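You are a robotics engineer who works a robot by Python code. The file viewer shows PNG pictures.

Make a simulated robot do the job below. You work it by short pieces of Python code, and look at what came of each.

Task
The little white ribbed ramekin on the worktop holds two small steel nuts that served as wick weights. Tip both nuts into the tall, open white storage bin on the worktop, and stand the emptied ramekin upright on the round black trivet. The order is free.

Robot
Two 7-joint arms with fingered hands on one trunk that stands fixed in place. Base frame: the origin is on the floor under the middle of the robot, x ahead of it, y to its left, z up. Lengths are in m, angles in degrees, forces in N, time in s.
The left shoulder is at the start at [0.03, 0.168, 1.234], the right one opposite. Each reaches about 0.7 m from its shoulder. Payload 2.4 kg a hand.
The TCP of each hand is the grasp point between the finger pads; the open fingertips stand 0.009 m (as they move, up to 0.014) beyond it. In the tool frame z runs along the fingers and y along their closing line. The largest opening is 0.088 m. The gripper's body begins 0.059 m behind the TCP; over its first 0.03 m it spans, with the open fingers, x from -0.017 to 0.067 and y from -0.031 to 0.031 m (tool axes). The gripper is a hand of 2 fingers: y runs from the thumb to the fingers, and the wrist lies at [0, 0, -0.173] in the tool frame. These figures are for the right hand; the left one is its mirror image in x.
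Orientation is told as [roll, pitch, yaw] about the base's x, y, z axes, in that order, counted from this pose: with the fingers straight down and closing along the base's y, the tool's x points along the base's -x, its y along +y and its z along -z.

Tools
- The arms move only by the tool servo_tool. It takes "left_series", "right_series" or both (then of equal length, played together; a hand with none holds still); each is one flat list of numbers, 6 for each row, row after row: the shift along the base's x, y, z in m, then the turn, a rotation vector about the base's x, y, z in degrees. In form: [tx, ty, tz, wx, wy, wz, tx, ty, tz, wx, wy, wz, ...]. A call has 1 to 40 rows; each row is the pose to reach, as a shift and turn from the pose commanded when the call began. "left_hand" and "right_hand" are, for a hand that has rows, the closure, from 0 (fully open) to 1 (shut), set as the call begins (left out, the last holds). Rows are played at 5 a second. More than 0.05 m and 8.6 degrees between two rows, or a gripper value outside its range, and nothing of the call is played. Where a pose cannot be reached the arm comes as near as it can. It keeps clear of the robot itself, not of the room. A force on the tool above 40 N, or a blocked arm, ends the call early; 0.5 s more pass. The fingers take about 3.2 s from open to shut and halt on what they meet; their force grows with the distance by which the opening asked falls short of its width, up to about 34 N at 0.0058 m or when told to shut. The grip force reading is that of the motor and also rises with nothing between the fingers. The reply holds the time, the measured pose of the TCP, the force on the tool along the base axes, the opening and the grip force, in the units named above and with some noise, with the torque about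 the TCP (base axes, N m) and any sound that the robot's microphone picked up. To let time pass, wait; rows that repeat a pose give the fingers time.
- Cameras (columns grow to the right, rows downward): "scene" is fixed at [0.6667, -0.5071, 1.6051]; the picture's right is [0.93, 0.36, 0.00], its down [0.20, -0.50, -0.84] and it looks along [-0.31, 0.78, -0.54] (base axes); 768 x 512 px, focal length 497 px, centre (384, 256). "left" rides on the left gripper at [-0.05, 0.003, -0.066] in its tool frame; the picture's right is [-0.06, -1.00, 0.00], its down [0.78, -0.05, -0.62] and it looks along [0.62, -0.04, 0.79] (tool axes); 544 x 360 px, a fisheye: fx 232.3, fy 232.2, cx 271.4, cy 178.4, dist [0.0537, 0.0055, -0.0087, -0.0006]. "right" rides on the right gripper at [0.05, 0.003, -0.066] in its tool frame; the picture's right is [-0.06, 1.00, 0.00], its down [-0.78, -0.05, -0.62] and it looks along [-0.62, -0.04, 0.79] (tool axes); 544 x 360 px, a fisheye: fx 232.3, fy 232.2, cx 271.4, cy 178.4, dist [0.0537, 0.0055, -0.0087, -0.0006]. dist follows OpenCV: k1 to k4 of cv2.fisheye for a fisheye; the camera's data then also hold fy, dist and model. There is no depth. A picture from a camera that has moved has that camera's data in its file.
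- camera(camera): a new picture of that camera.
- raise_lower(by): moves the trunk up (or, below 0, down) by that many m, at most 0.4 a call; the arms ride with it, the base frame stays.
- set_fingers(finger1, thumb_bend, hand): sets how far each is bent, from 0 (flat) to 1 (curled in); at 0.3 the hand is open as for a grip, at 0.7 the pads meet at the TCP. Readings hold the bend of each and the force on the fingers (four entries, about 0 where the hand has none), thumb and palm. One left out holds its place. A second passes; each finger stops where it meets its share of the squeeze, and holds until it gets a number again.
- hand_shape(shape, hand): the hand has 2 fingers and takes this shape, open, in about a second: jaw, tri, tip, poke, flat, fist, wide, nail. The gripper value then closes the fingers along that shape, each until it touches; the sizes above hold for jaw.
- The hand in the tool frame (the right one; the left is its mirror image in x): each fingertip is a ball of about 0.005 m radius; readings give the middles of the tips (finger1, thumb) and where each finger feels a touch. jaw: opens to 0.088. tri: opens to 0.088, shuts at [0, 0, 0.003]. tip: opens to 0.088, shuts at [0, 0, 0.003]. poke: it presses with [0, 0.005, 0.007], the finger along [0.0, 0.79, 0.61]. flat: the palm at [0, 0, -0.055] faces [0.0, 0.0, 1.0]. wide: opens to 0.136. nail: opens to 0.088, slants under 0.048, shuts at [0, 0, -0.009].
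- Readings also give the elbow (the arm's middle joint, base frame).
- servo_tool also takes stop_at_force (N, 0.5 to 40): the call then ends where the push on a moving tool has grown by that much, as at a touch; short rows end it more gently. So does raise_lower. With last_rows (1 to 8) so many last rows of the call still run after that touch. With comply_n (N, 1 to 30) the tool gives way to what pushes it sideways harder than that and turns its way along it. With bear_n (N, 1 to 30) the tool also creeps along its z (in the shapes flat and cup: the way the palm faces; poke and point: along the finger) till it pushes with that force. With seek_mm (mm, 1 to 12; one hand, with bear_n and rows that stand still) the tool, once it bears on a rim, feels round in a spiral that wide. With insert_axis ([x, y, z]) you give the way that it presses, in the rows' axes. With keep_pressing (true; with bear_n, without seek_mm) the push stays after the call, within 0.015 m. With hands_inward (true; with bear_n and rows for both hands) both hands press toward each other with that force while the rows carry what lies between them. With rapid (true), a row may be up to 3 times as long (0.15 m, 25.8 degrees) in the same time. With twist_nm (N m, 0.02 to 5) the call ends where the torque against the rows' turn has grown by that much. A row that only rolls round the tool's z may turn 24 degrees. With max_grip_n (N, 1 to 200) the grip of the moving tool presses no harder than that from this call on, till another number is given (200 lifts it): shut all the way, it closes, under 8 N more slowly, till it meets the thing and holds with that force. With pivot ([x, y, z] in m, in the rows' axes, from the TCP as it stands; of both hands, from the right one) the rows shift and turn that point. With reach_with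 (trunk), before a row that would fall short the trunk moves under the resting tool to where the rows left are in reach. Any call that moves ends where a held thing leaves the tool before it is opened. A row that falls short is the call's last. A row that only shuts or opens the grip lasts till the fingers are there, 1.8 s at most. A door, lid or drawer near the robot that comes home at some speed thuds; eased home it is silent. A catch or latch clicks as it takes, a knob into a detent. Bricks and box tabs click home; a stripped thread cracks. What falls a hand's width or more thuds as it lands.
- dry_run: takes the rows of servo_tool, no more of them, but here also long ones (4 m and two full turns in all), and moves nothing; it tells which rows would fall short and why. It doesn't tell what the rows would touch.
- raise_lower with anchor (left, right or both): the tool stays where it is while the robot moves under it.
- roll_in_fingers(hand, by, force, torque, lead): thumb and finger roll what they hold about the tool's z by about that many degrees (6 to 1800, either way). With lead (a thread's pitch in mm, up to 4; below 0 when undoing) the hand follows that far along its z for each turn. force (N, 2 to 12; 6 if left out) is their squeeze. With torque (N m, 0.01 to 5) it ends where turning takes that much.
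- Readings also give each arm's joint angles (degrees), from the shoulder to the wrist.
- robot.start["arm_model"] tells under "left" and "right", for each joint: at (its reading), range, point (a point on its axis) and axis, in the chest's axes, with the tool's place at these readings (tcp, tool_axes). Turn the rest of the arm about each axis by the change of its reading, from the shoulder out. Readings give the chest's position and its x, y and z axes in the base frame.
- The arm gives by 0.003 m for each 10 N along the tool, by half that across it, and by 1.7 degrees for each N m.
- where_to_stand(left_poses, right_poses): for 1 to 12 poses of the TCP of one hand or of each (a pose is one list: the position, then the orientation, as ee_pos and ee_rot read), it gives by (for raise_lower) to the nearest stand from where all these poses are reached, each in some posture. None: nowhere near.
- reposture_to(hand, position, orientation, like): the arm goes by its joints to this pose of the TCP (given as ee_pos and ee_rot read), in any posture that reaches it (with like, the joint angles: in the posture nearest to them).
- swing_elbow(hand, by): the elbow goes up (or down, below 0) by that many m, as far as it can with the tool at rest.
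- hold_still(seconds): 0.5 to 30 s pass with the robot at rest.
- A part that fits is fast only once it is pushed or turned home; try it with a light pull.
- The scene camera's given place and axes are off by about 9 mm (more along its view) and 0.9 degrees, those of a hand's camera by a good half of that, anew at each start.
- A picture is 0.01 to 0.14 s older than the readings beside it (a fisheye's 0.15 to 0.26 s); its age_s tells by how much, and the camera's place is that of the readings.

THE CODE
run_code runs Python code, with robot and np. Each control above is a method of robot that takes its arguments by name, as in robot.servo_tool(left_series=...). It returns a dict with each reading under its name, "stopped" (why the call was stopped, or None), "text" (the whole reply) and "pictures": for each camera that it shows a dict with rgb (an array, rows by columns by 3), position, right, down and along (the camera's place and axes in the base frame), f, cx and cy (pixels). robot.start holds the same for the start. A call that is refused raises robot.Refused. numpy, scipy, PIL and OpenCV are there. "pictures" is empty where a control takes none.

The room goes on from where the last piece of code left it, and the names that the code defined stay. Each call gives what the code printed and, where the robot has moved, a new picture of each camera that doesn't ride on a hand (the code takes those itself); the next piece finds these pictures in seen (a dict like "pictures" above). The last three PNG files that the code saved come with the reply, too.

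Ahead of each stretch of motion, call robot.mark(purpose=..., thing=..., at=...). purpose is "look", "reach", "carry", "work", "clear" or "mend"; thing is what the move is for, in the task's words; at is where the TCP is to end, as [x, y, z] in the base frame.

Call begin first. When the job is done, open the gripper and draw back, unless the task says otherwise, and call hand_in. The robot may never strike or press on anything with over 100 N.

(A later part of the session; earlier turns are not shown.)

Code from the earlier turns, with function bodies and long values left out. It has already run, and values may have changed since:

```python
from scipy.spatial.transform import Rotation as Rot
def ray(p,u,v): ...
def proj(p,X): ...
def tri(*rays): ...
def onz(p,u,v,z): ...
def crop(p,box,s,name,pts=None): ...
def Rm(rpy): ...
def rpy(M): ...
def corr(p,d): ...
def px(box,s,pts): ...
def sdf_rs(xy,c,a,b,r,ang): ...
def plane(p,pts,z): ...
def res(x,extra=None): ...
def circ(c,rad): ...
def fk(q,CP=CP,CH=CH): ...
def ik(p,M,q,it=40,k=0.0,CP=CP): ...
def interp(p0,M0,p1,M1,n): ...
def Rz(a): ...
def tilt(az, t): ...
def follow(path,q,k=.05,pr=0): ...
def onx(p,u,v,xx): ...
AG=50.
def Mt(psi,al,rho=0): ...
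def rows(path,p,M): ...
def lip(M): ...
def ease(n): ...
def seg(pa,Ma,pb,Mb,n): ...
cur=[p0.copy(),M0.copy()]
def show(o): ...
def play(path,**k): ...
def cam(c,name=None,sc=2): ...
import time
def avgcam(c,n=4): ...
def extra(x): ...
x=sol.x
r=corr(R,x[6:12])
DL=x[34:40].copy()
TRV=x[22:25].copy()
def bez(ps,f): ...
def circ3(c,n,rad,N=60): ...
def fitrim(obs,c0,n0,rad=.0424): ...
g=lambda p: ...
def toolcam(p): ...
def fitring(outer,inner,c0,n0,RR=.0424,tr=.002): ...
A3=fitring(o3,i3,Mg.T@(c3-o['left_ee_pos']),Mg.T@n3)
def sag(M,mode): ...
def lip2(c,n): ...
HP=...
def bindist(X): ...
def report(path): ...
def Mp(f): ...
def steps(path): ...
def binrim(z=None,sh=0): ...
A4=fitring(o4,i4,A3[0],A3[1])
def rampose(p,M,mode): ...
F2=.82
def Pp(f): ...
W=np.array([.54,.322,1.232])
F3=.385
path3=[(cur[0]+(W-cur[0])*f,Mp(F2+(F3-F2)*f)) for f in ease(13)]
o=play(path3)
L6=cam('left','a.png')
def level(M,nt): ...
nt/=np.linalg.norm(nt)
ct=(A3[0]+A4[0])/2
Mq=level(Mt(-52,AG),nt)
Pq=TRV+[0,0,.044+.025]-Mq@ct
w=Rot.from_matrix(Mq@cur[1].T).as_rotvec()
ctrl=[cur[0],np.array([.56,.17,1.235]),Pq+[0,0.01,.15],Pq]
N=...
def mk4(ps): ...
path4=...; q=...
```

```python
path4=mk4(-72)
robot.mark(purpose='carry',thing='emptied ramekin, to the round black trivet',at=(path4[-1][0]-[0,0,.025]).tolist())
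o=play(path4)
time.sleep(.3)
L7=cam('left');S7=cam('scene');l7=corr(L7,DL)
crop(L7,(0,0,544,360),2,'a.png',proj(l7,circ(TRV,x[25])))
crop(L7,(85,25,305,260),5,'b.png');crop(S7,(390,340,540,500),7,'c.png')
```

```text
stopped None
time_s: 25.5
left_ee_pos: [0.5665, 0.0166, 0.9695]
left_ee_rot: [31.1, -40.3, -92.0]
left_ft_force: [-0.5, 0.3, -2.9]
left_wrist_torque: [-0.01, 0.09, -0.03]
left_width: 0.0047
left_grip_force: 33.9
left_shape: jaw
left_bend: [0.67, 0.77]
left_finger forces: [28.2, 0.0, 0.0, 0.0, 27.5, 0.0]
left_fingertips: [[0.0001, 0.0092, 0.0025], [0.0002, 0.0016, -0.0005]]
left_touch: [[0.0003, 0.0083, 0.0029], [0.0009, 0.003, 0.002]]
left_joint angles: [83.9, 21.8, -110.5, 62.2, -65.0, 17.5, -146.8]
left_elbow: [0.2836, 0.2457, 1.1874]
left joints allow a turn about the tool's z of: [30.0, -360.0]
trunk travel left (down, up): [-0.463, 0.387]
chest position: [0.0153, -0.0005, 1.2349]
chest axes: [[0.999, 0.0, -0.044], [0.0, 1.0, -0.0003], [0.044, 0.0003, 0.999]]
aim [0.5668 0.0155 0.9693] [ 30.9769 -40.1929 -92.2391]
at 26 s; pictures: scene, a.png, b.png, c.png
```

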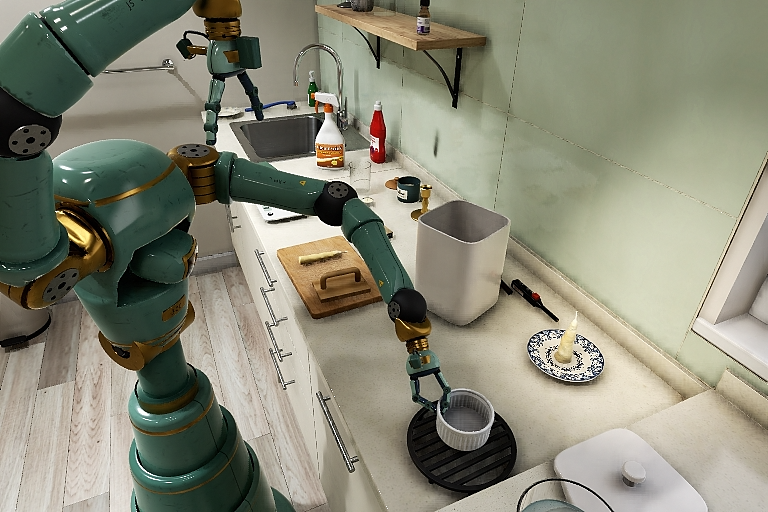

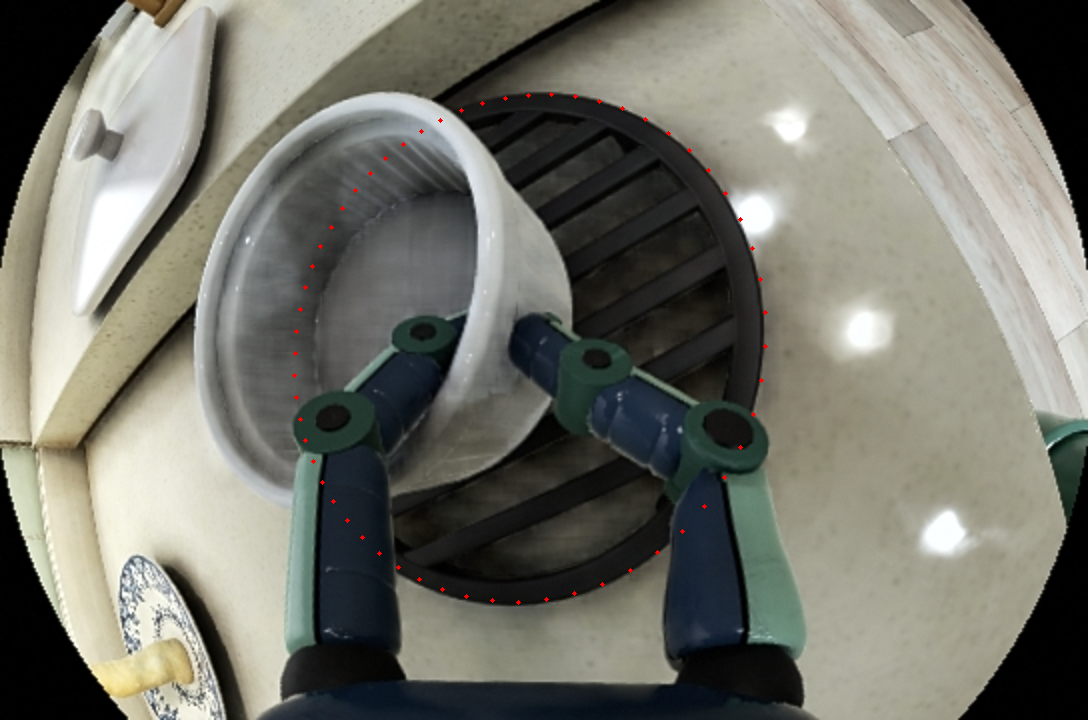

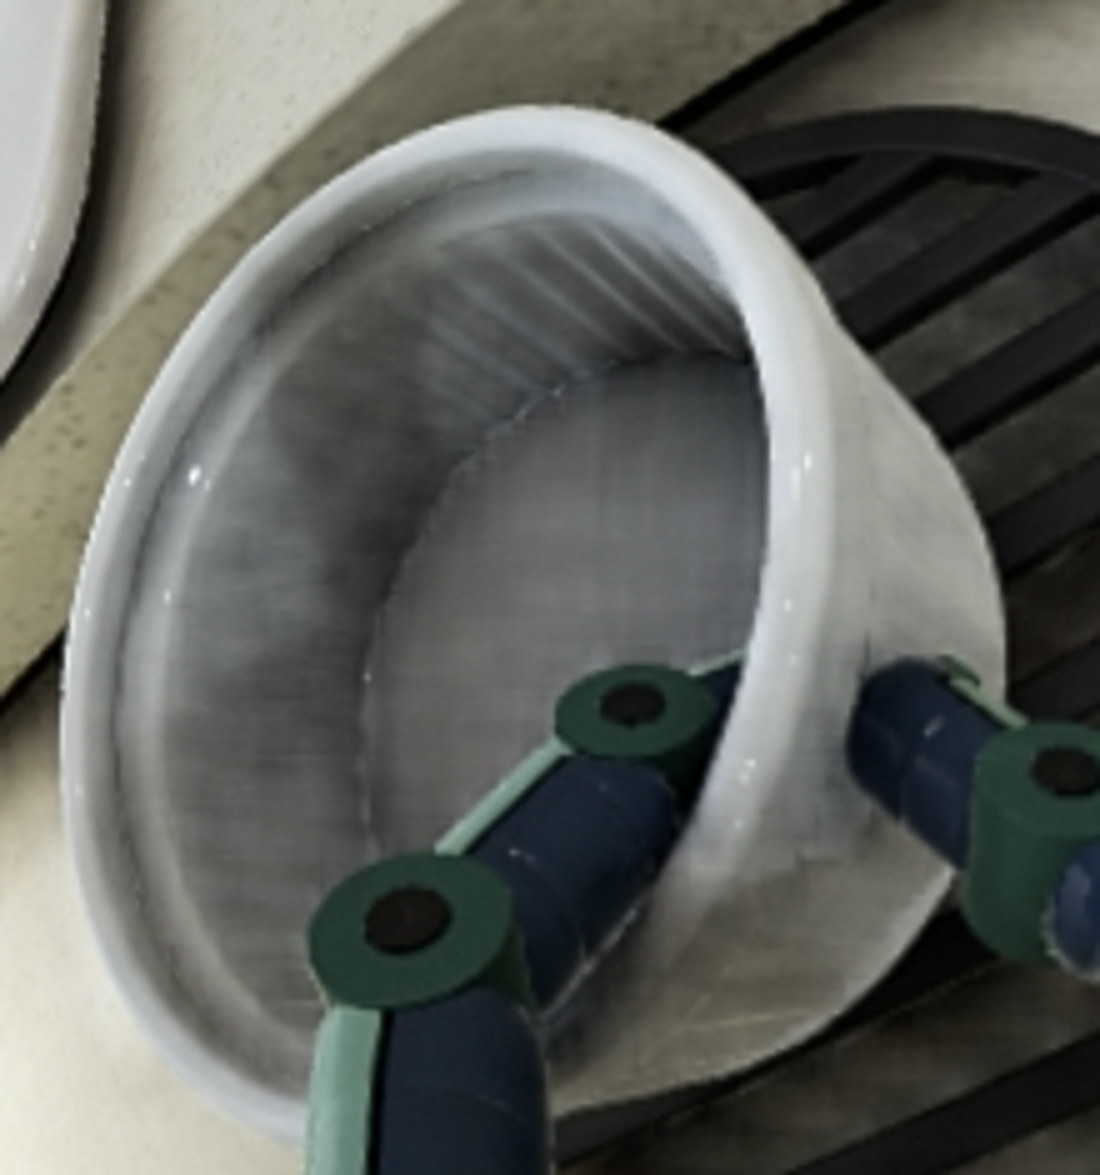

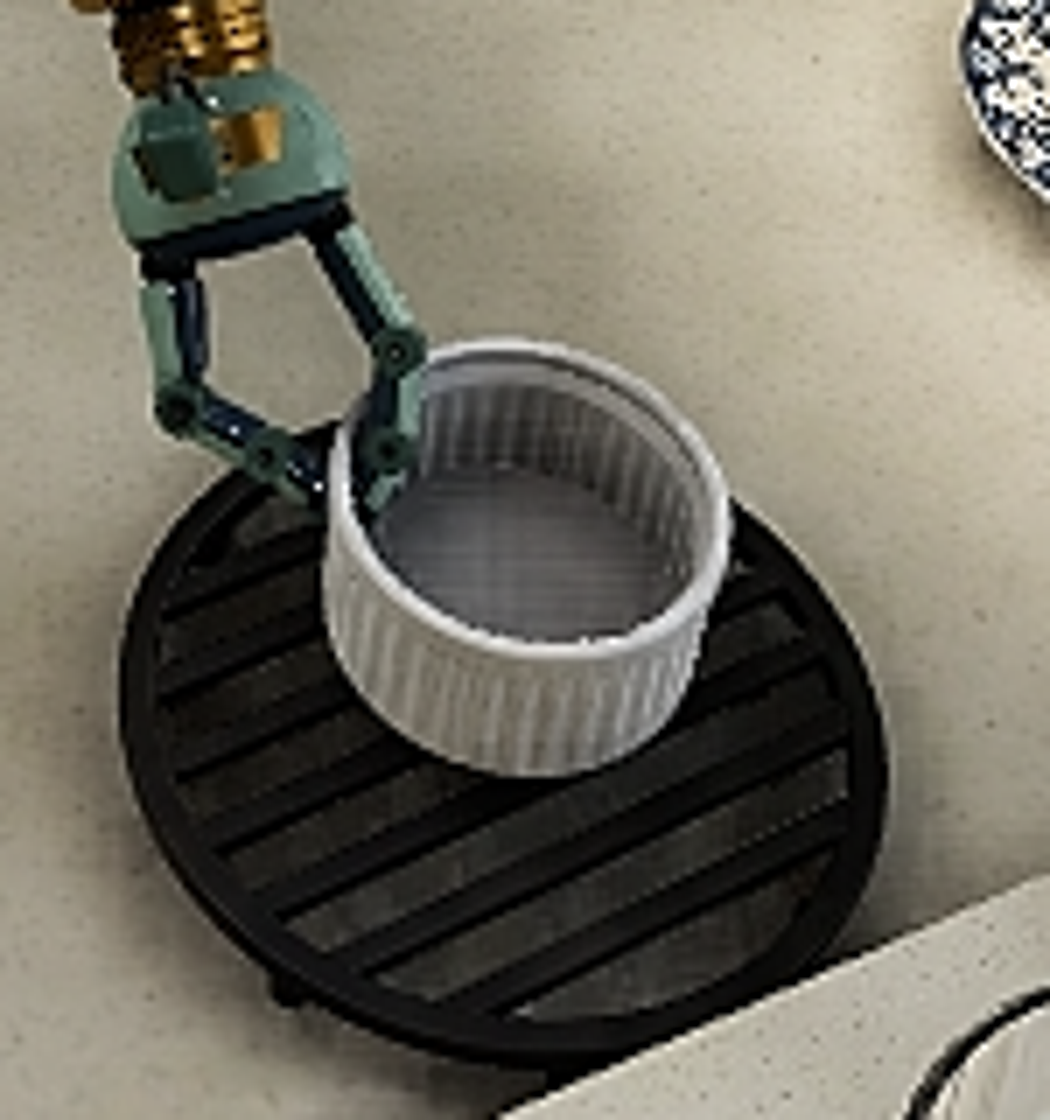

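```python
o7=px((85,25),5,[(60,730),(75,580),(125,420),(200,300),(300,205),(420,130),(540,104),(650,123),(725,175),(285,1140),(200,1095),(120,995),(73,860)])
i7=px((85,25),5,[(700,225),(745,315),(767,430),(765,550),(745,660),(705,775)])
A7=fitring(o7,i7,A4[0],A4[1]);M=Rm(o['left_ee_rot']);n=M@A7[1];c=np.array(o['left_ee_pos'])+M@A7[0]
print(A7,n,np.degrees(np.arccos(n[2])),c-TRV)
for t in o['left_fingertips']:
    X=np.array(t)-A7[0];print('  ',X@A7[1],np.linalg.norm(X-A7[1]*(X@A7[1])))
```

```text
(array([-0.0046,  0.0495,  0.0101]), array([-0.6515,  0.3928, -0.6491]), np.float64(5.4312266236372855)) [ 0.0009 -0.0062  1.    ] 0.35864544870092885 [0.0008 0.0028 0.0685]
   -0.013953397828581657 0.038877619063804394
   -0.01505682329217317 0.04696582988096127
at 26 s; pictures: none, as the robot has not moved
```

```python
base=cur[0].copy();Mq=cur[1].copy()
robot.mark(purpose='carry',thing='emptied ramekin, onto the round black trivet',at=(base-[0,0,.025]).tolist())
o=play([(base-[0,0,d],Mq) for d in [.004,.009,.014,.018,.021,.023,.0245,.026,.0275,.029]],stop_at_force=3)
L8=cam('left','a.png');S8=cam('scene');crop(S8,(390,340,540,500),7,'c.png')
```

```text
stopped stopped in row 8 (left hand): the force on the tool changed by as much as was asked; the commanded pose now lies on the row's line, as far along as the tool got
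time_s: 27.7
left_ee_pos: [0.5665, 0.0163, 0.9466]
left_ee_rot: [31.1, -40.3, -92.0]
left_ft_force: [0.0, 1.4, -1.1]
left_wrist_torque: [-0.02, 0.06, -0.01]
left_width: 0.0047
left_grip_force: 34.0
left_shape: jaw
left_bend: [0.67, 0.77]
left_finger forces: [27.8, 0.0, 0.0, 0.0, 27.0, 0.0]
left_fingertips: [[0.0001, 0.0092, 0.0025], [0.0002, 0.0016, -0.0005]]
left_touch: [[0.0003, 0.0081, 0.003], [0.0007, 0.0022, 0.0021]]
left_joint angles: [79.1, 20.4, -106.9, 57.8, -64.3, 17.9, -152.0]
left_elbow: [0.2843, 0.2332, 1.1687]
left joints allow a turn about the tool's z of: [20.0, -360.0]
trunk travel left (down, up): [-0.463, 0.386]
chest position: [0.0152, -0.0005, 1.2349]
chest axes: [[0.999, 0.0, -0.0439], [0.0, 1.0, -0.0003], [0.0439, 0.0003, 0.999]]
stopped in row 8 (left hand): the force on the tool changed by as much as was asked; the commanded pose now lies on the row's line, as far along as the tool got
aim [0.5668 0.0155 0.9403] [ 30.9769 -40.1929 -92.2391]
at 28 s; pictures: scene, a.png, c.png
```

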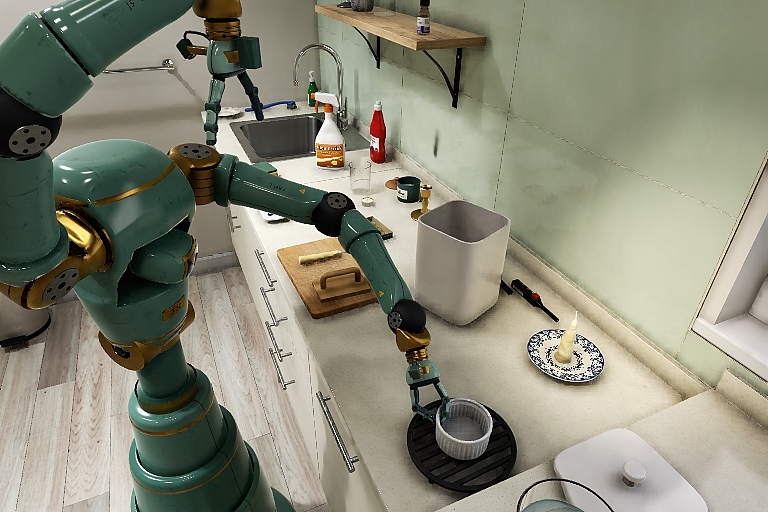

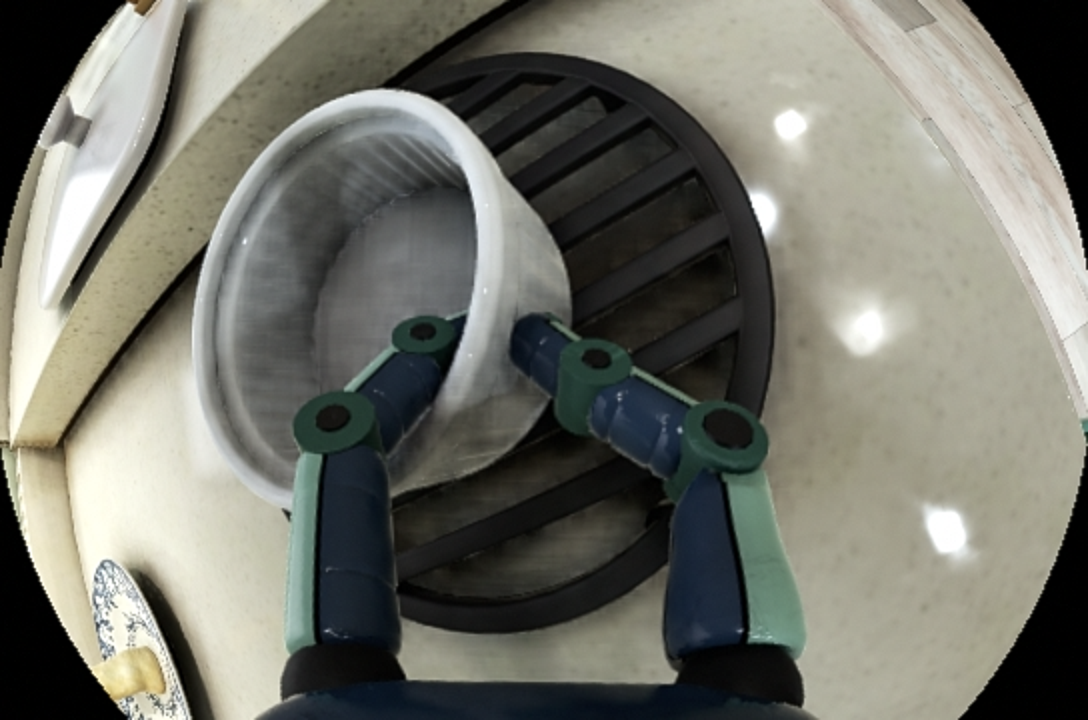

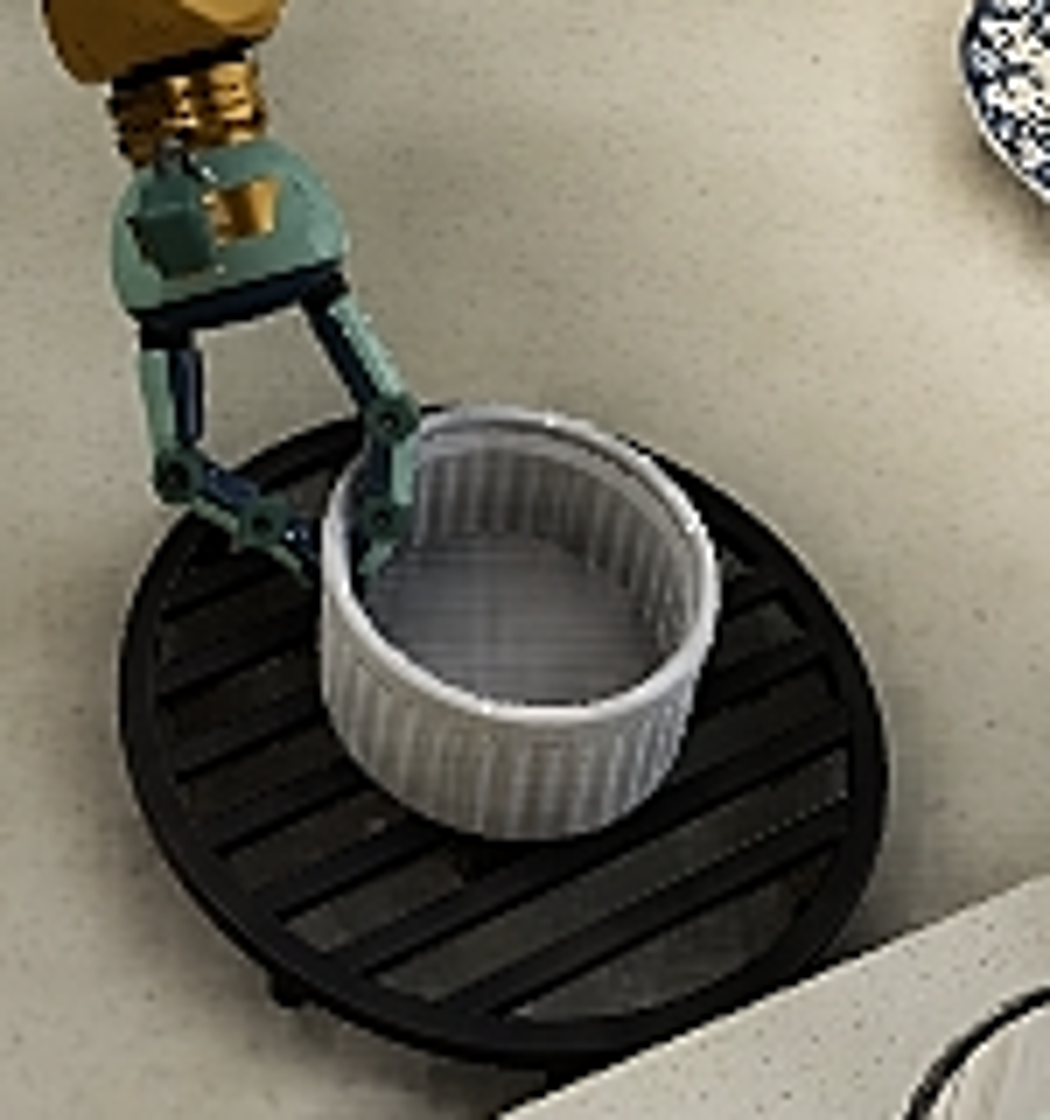

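```python
cur[0]=np.array([base[0],base[1],.9464])
end=cur[0]+[-.085,.05,.15]
robot.mark(purpose='clear',thing='emptied ramekin on the trivet',at=end.tolist())
o=play([(cur[0].copy(),Mq)],left_hand=.65)
if o['stopped'] is None and o['left_width']>.022:
    a=cur[0].copy()
    o=play([(bez([a,a+[0,0,.08],end],f),Mq) for f in ease(11)],left_hand=0.)
time.sleep(.4)
L9=cam('left','a.png');S9=cam('scene');crop(S9,(390,340,540,500),7,'c.png');R9=cam('right','b.png')
```

```text
stopped None
time_s: 29.0
left_ee_pos: [0.5664, 0.0168, 0.9467]
left_ee_rot: [31.4, -40.2, -92.2]
left_ft_force: [0.4, -0.3, -0.2]
left_mean force: [0.18, 0.05, 0.35]
left_wrist_torque: [-0.04, -0.03, 0.02]
left_width: 0.0322
left_grip_force: 0.0
left_shape: jaw
left_bend: [0.55, 0.55]
left_finger forces: [0.0, 0.1, 0.0, 0.1, 0.0, 0.1]
left_fingertips: [[-0.0005, 0.0204, 0.0024], [0.0002, -0.0207, 0.0023]]
left_joint angles: [79.0, 20.4, -106.9, 57.8, -64.3, 17.8, -152.1]
left_elbow: [0.2864, 0.2345, 1.1664]
left joints allow a turn about the tool's z of: [20.0, -360.0]
trunk travel left (down, up): [-0.463, 0.386]
chest position: [0.015, -0.0005, 1.2349]
chest axes: [[0.999, 0.0, -0.0438], [0.0, 1.0, -0.0003], [0.0438, 0.0003, 0.999]]
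aim [0.5668 0.0155 0.9464] [ 30.9769 -40.1929 -92.2391]
stopped None
time_s: 31.6
left_ee_pos: [0.4819, 0.0659, 1.0976]
left_ee_rot: [31.4, -40.2, -92.2]
left_ft_force: [0.4, -0.1, -0.2]
left_wrist_torque: [0.0, 0.02, -0.04]
left_width: 0.0875
left_grip_force: 0.1
left_shape: jaw
left_bend: [0.3, 0.27]
left_finger forces: [0.1, 0.0, 0.1, 0.1, 0.0, 0.0]
left_fingertips: [[0.0003, 0.0493, 0.0032], [0.0001, -0.0498, 0.0037]]
left_joint angles: [113.4, 44.2, -123.0, 104.4, -90.0, 20.4, -108.2]
left_elbow: [0.2325, 0.3362, 1.2951]
left joints allow a turn about the tool's z of: [60.0, -330.0]
trunk travel left (down, up): [-0.463, 0.386]
chest position: [0.0139, 0.002, 1.2351]
chest axes: [[0.9991, 0.0, -0.0434], [0.0, 1.0, -0.0007], [0.0434, 0.0007, 0.9991]]
aim [0.4818 0.0655 1.0964] [ 30.9769 -40.1929 -92.2391]
at 32 s; pictures: scene, a.png, c.png, b.png
```

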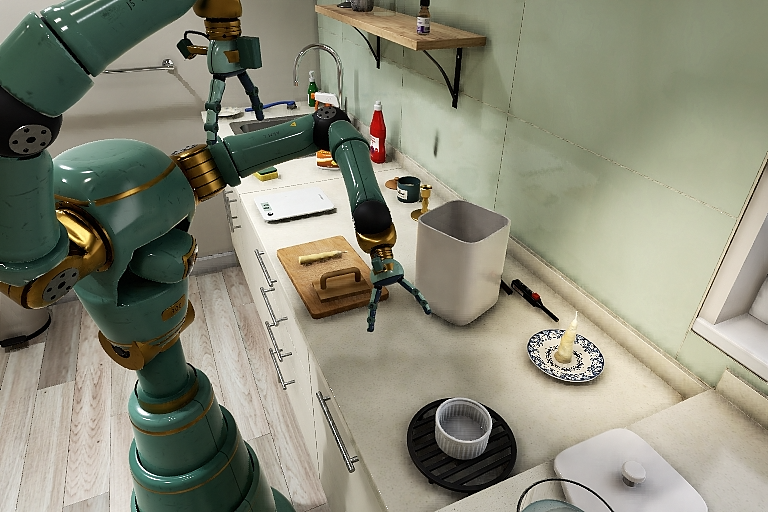

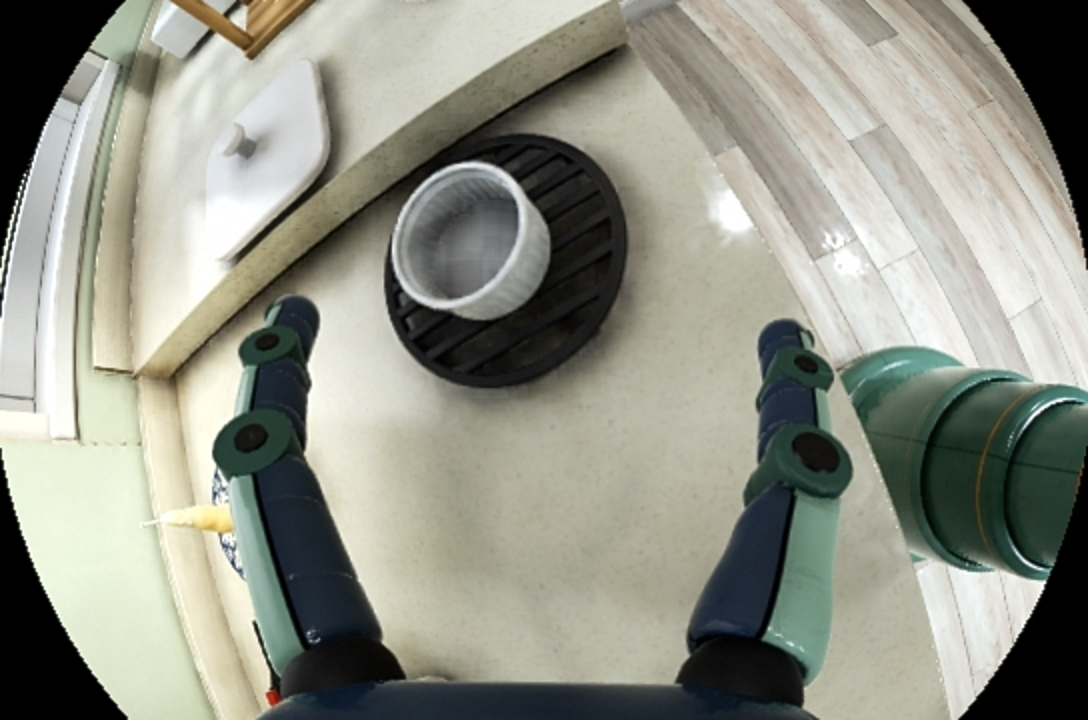

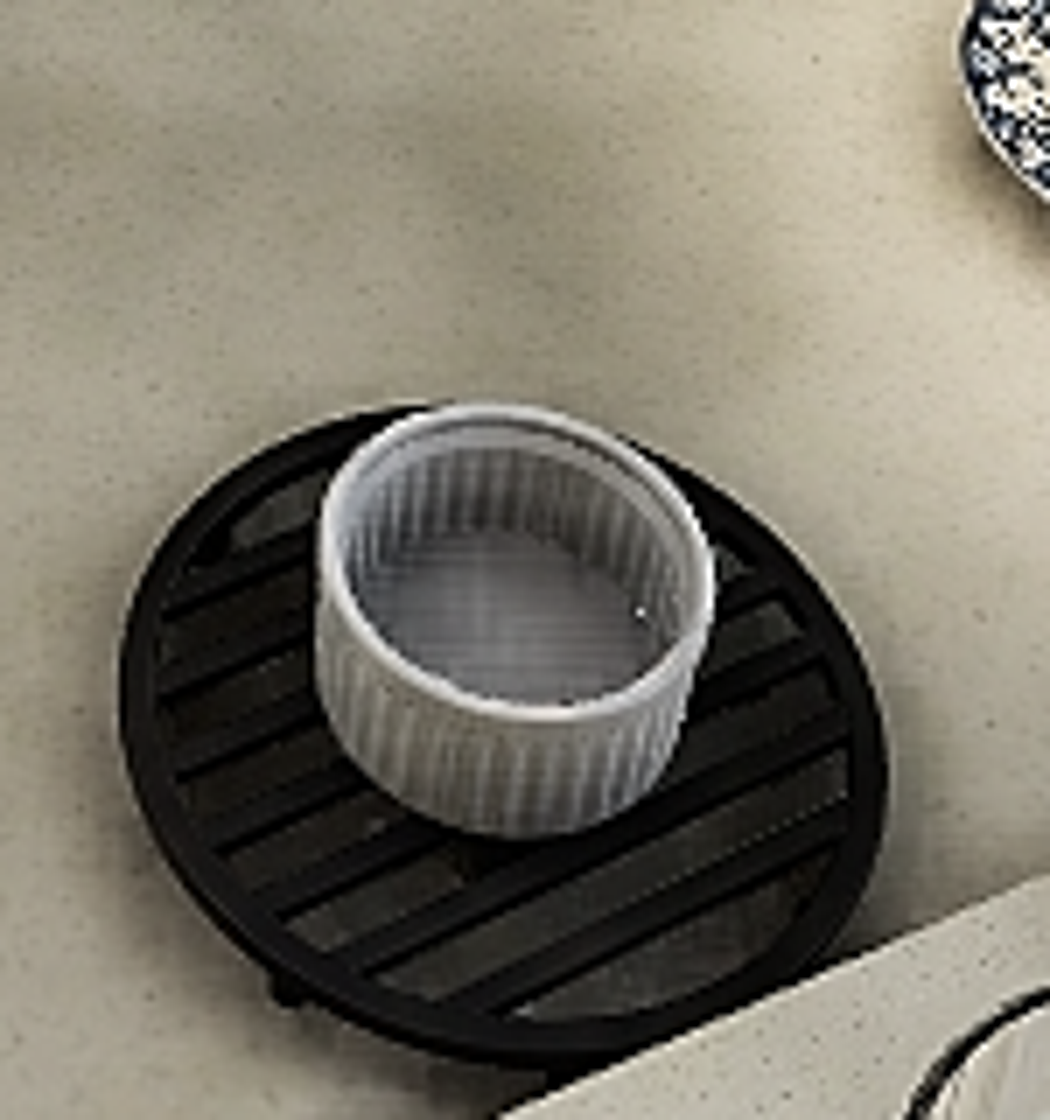

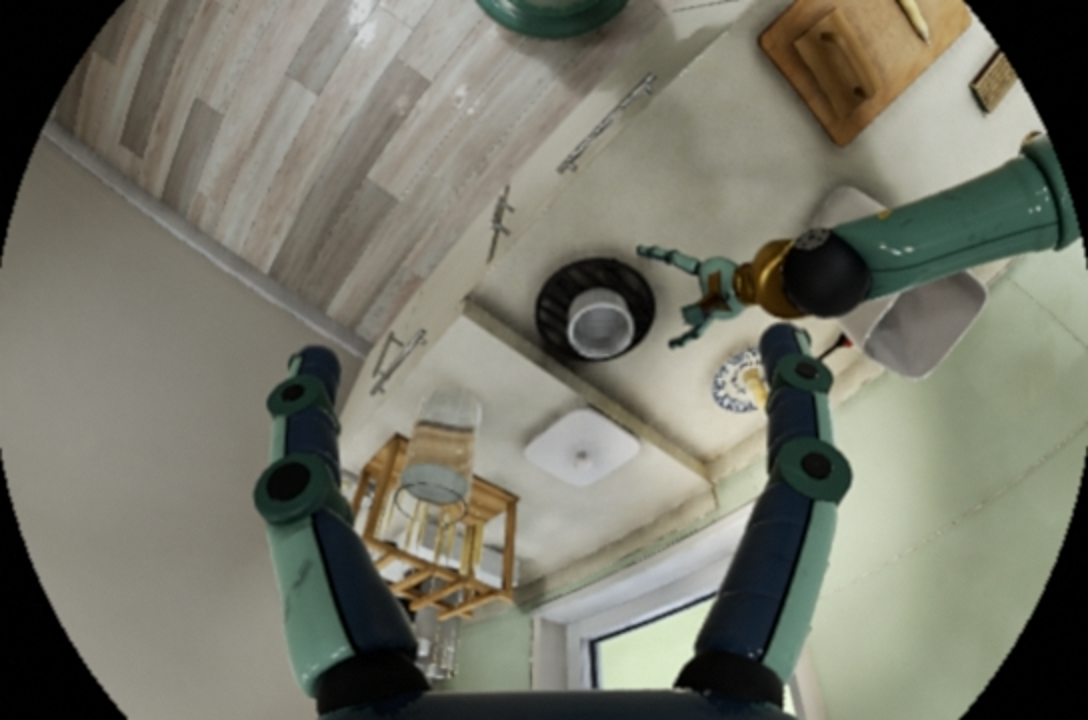

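Request:
hand_in()

```text
Handed in.
```

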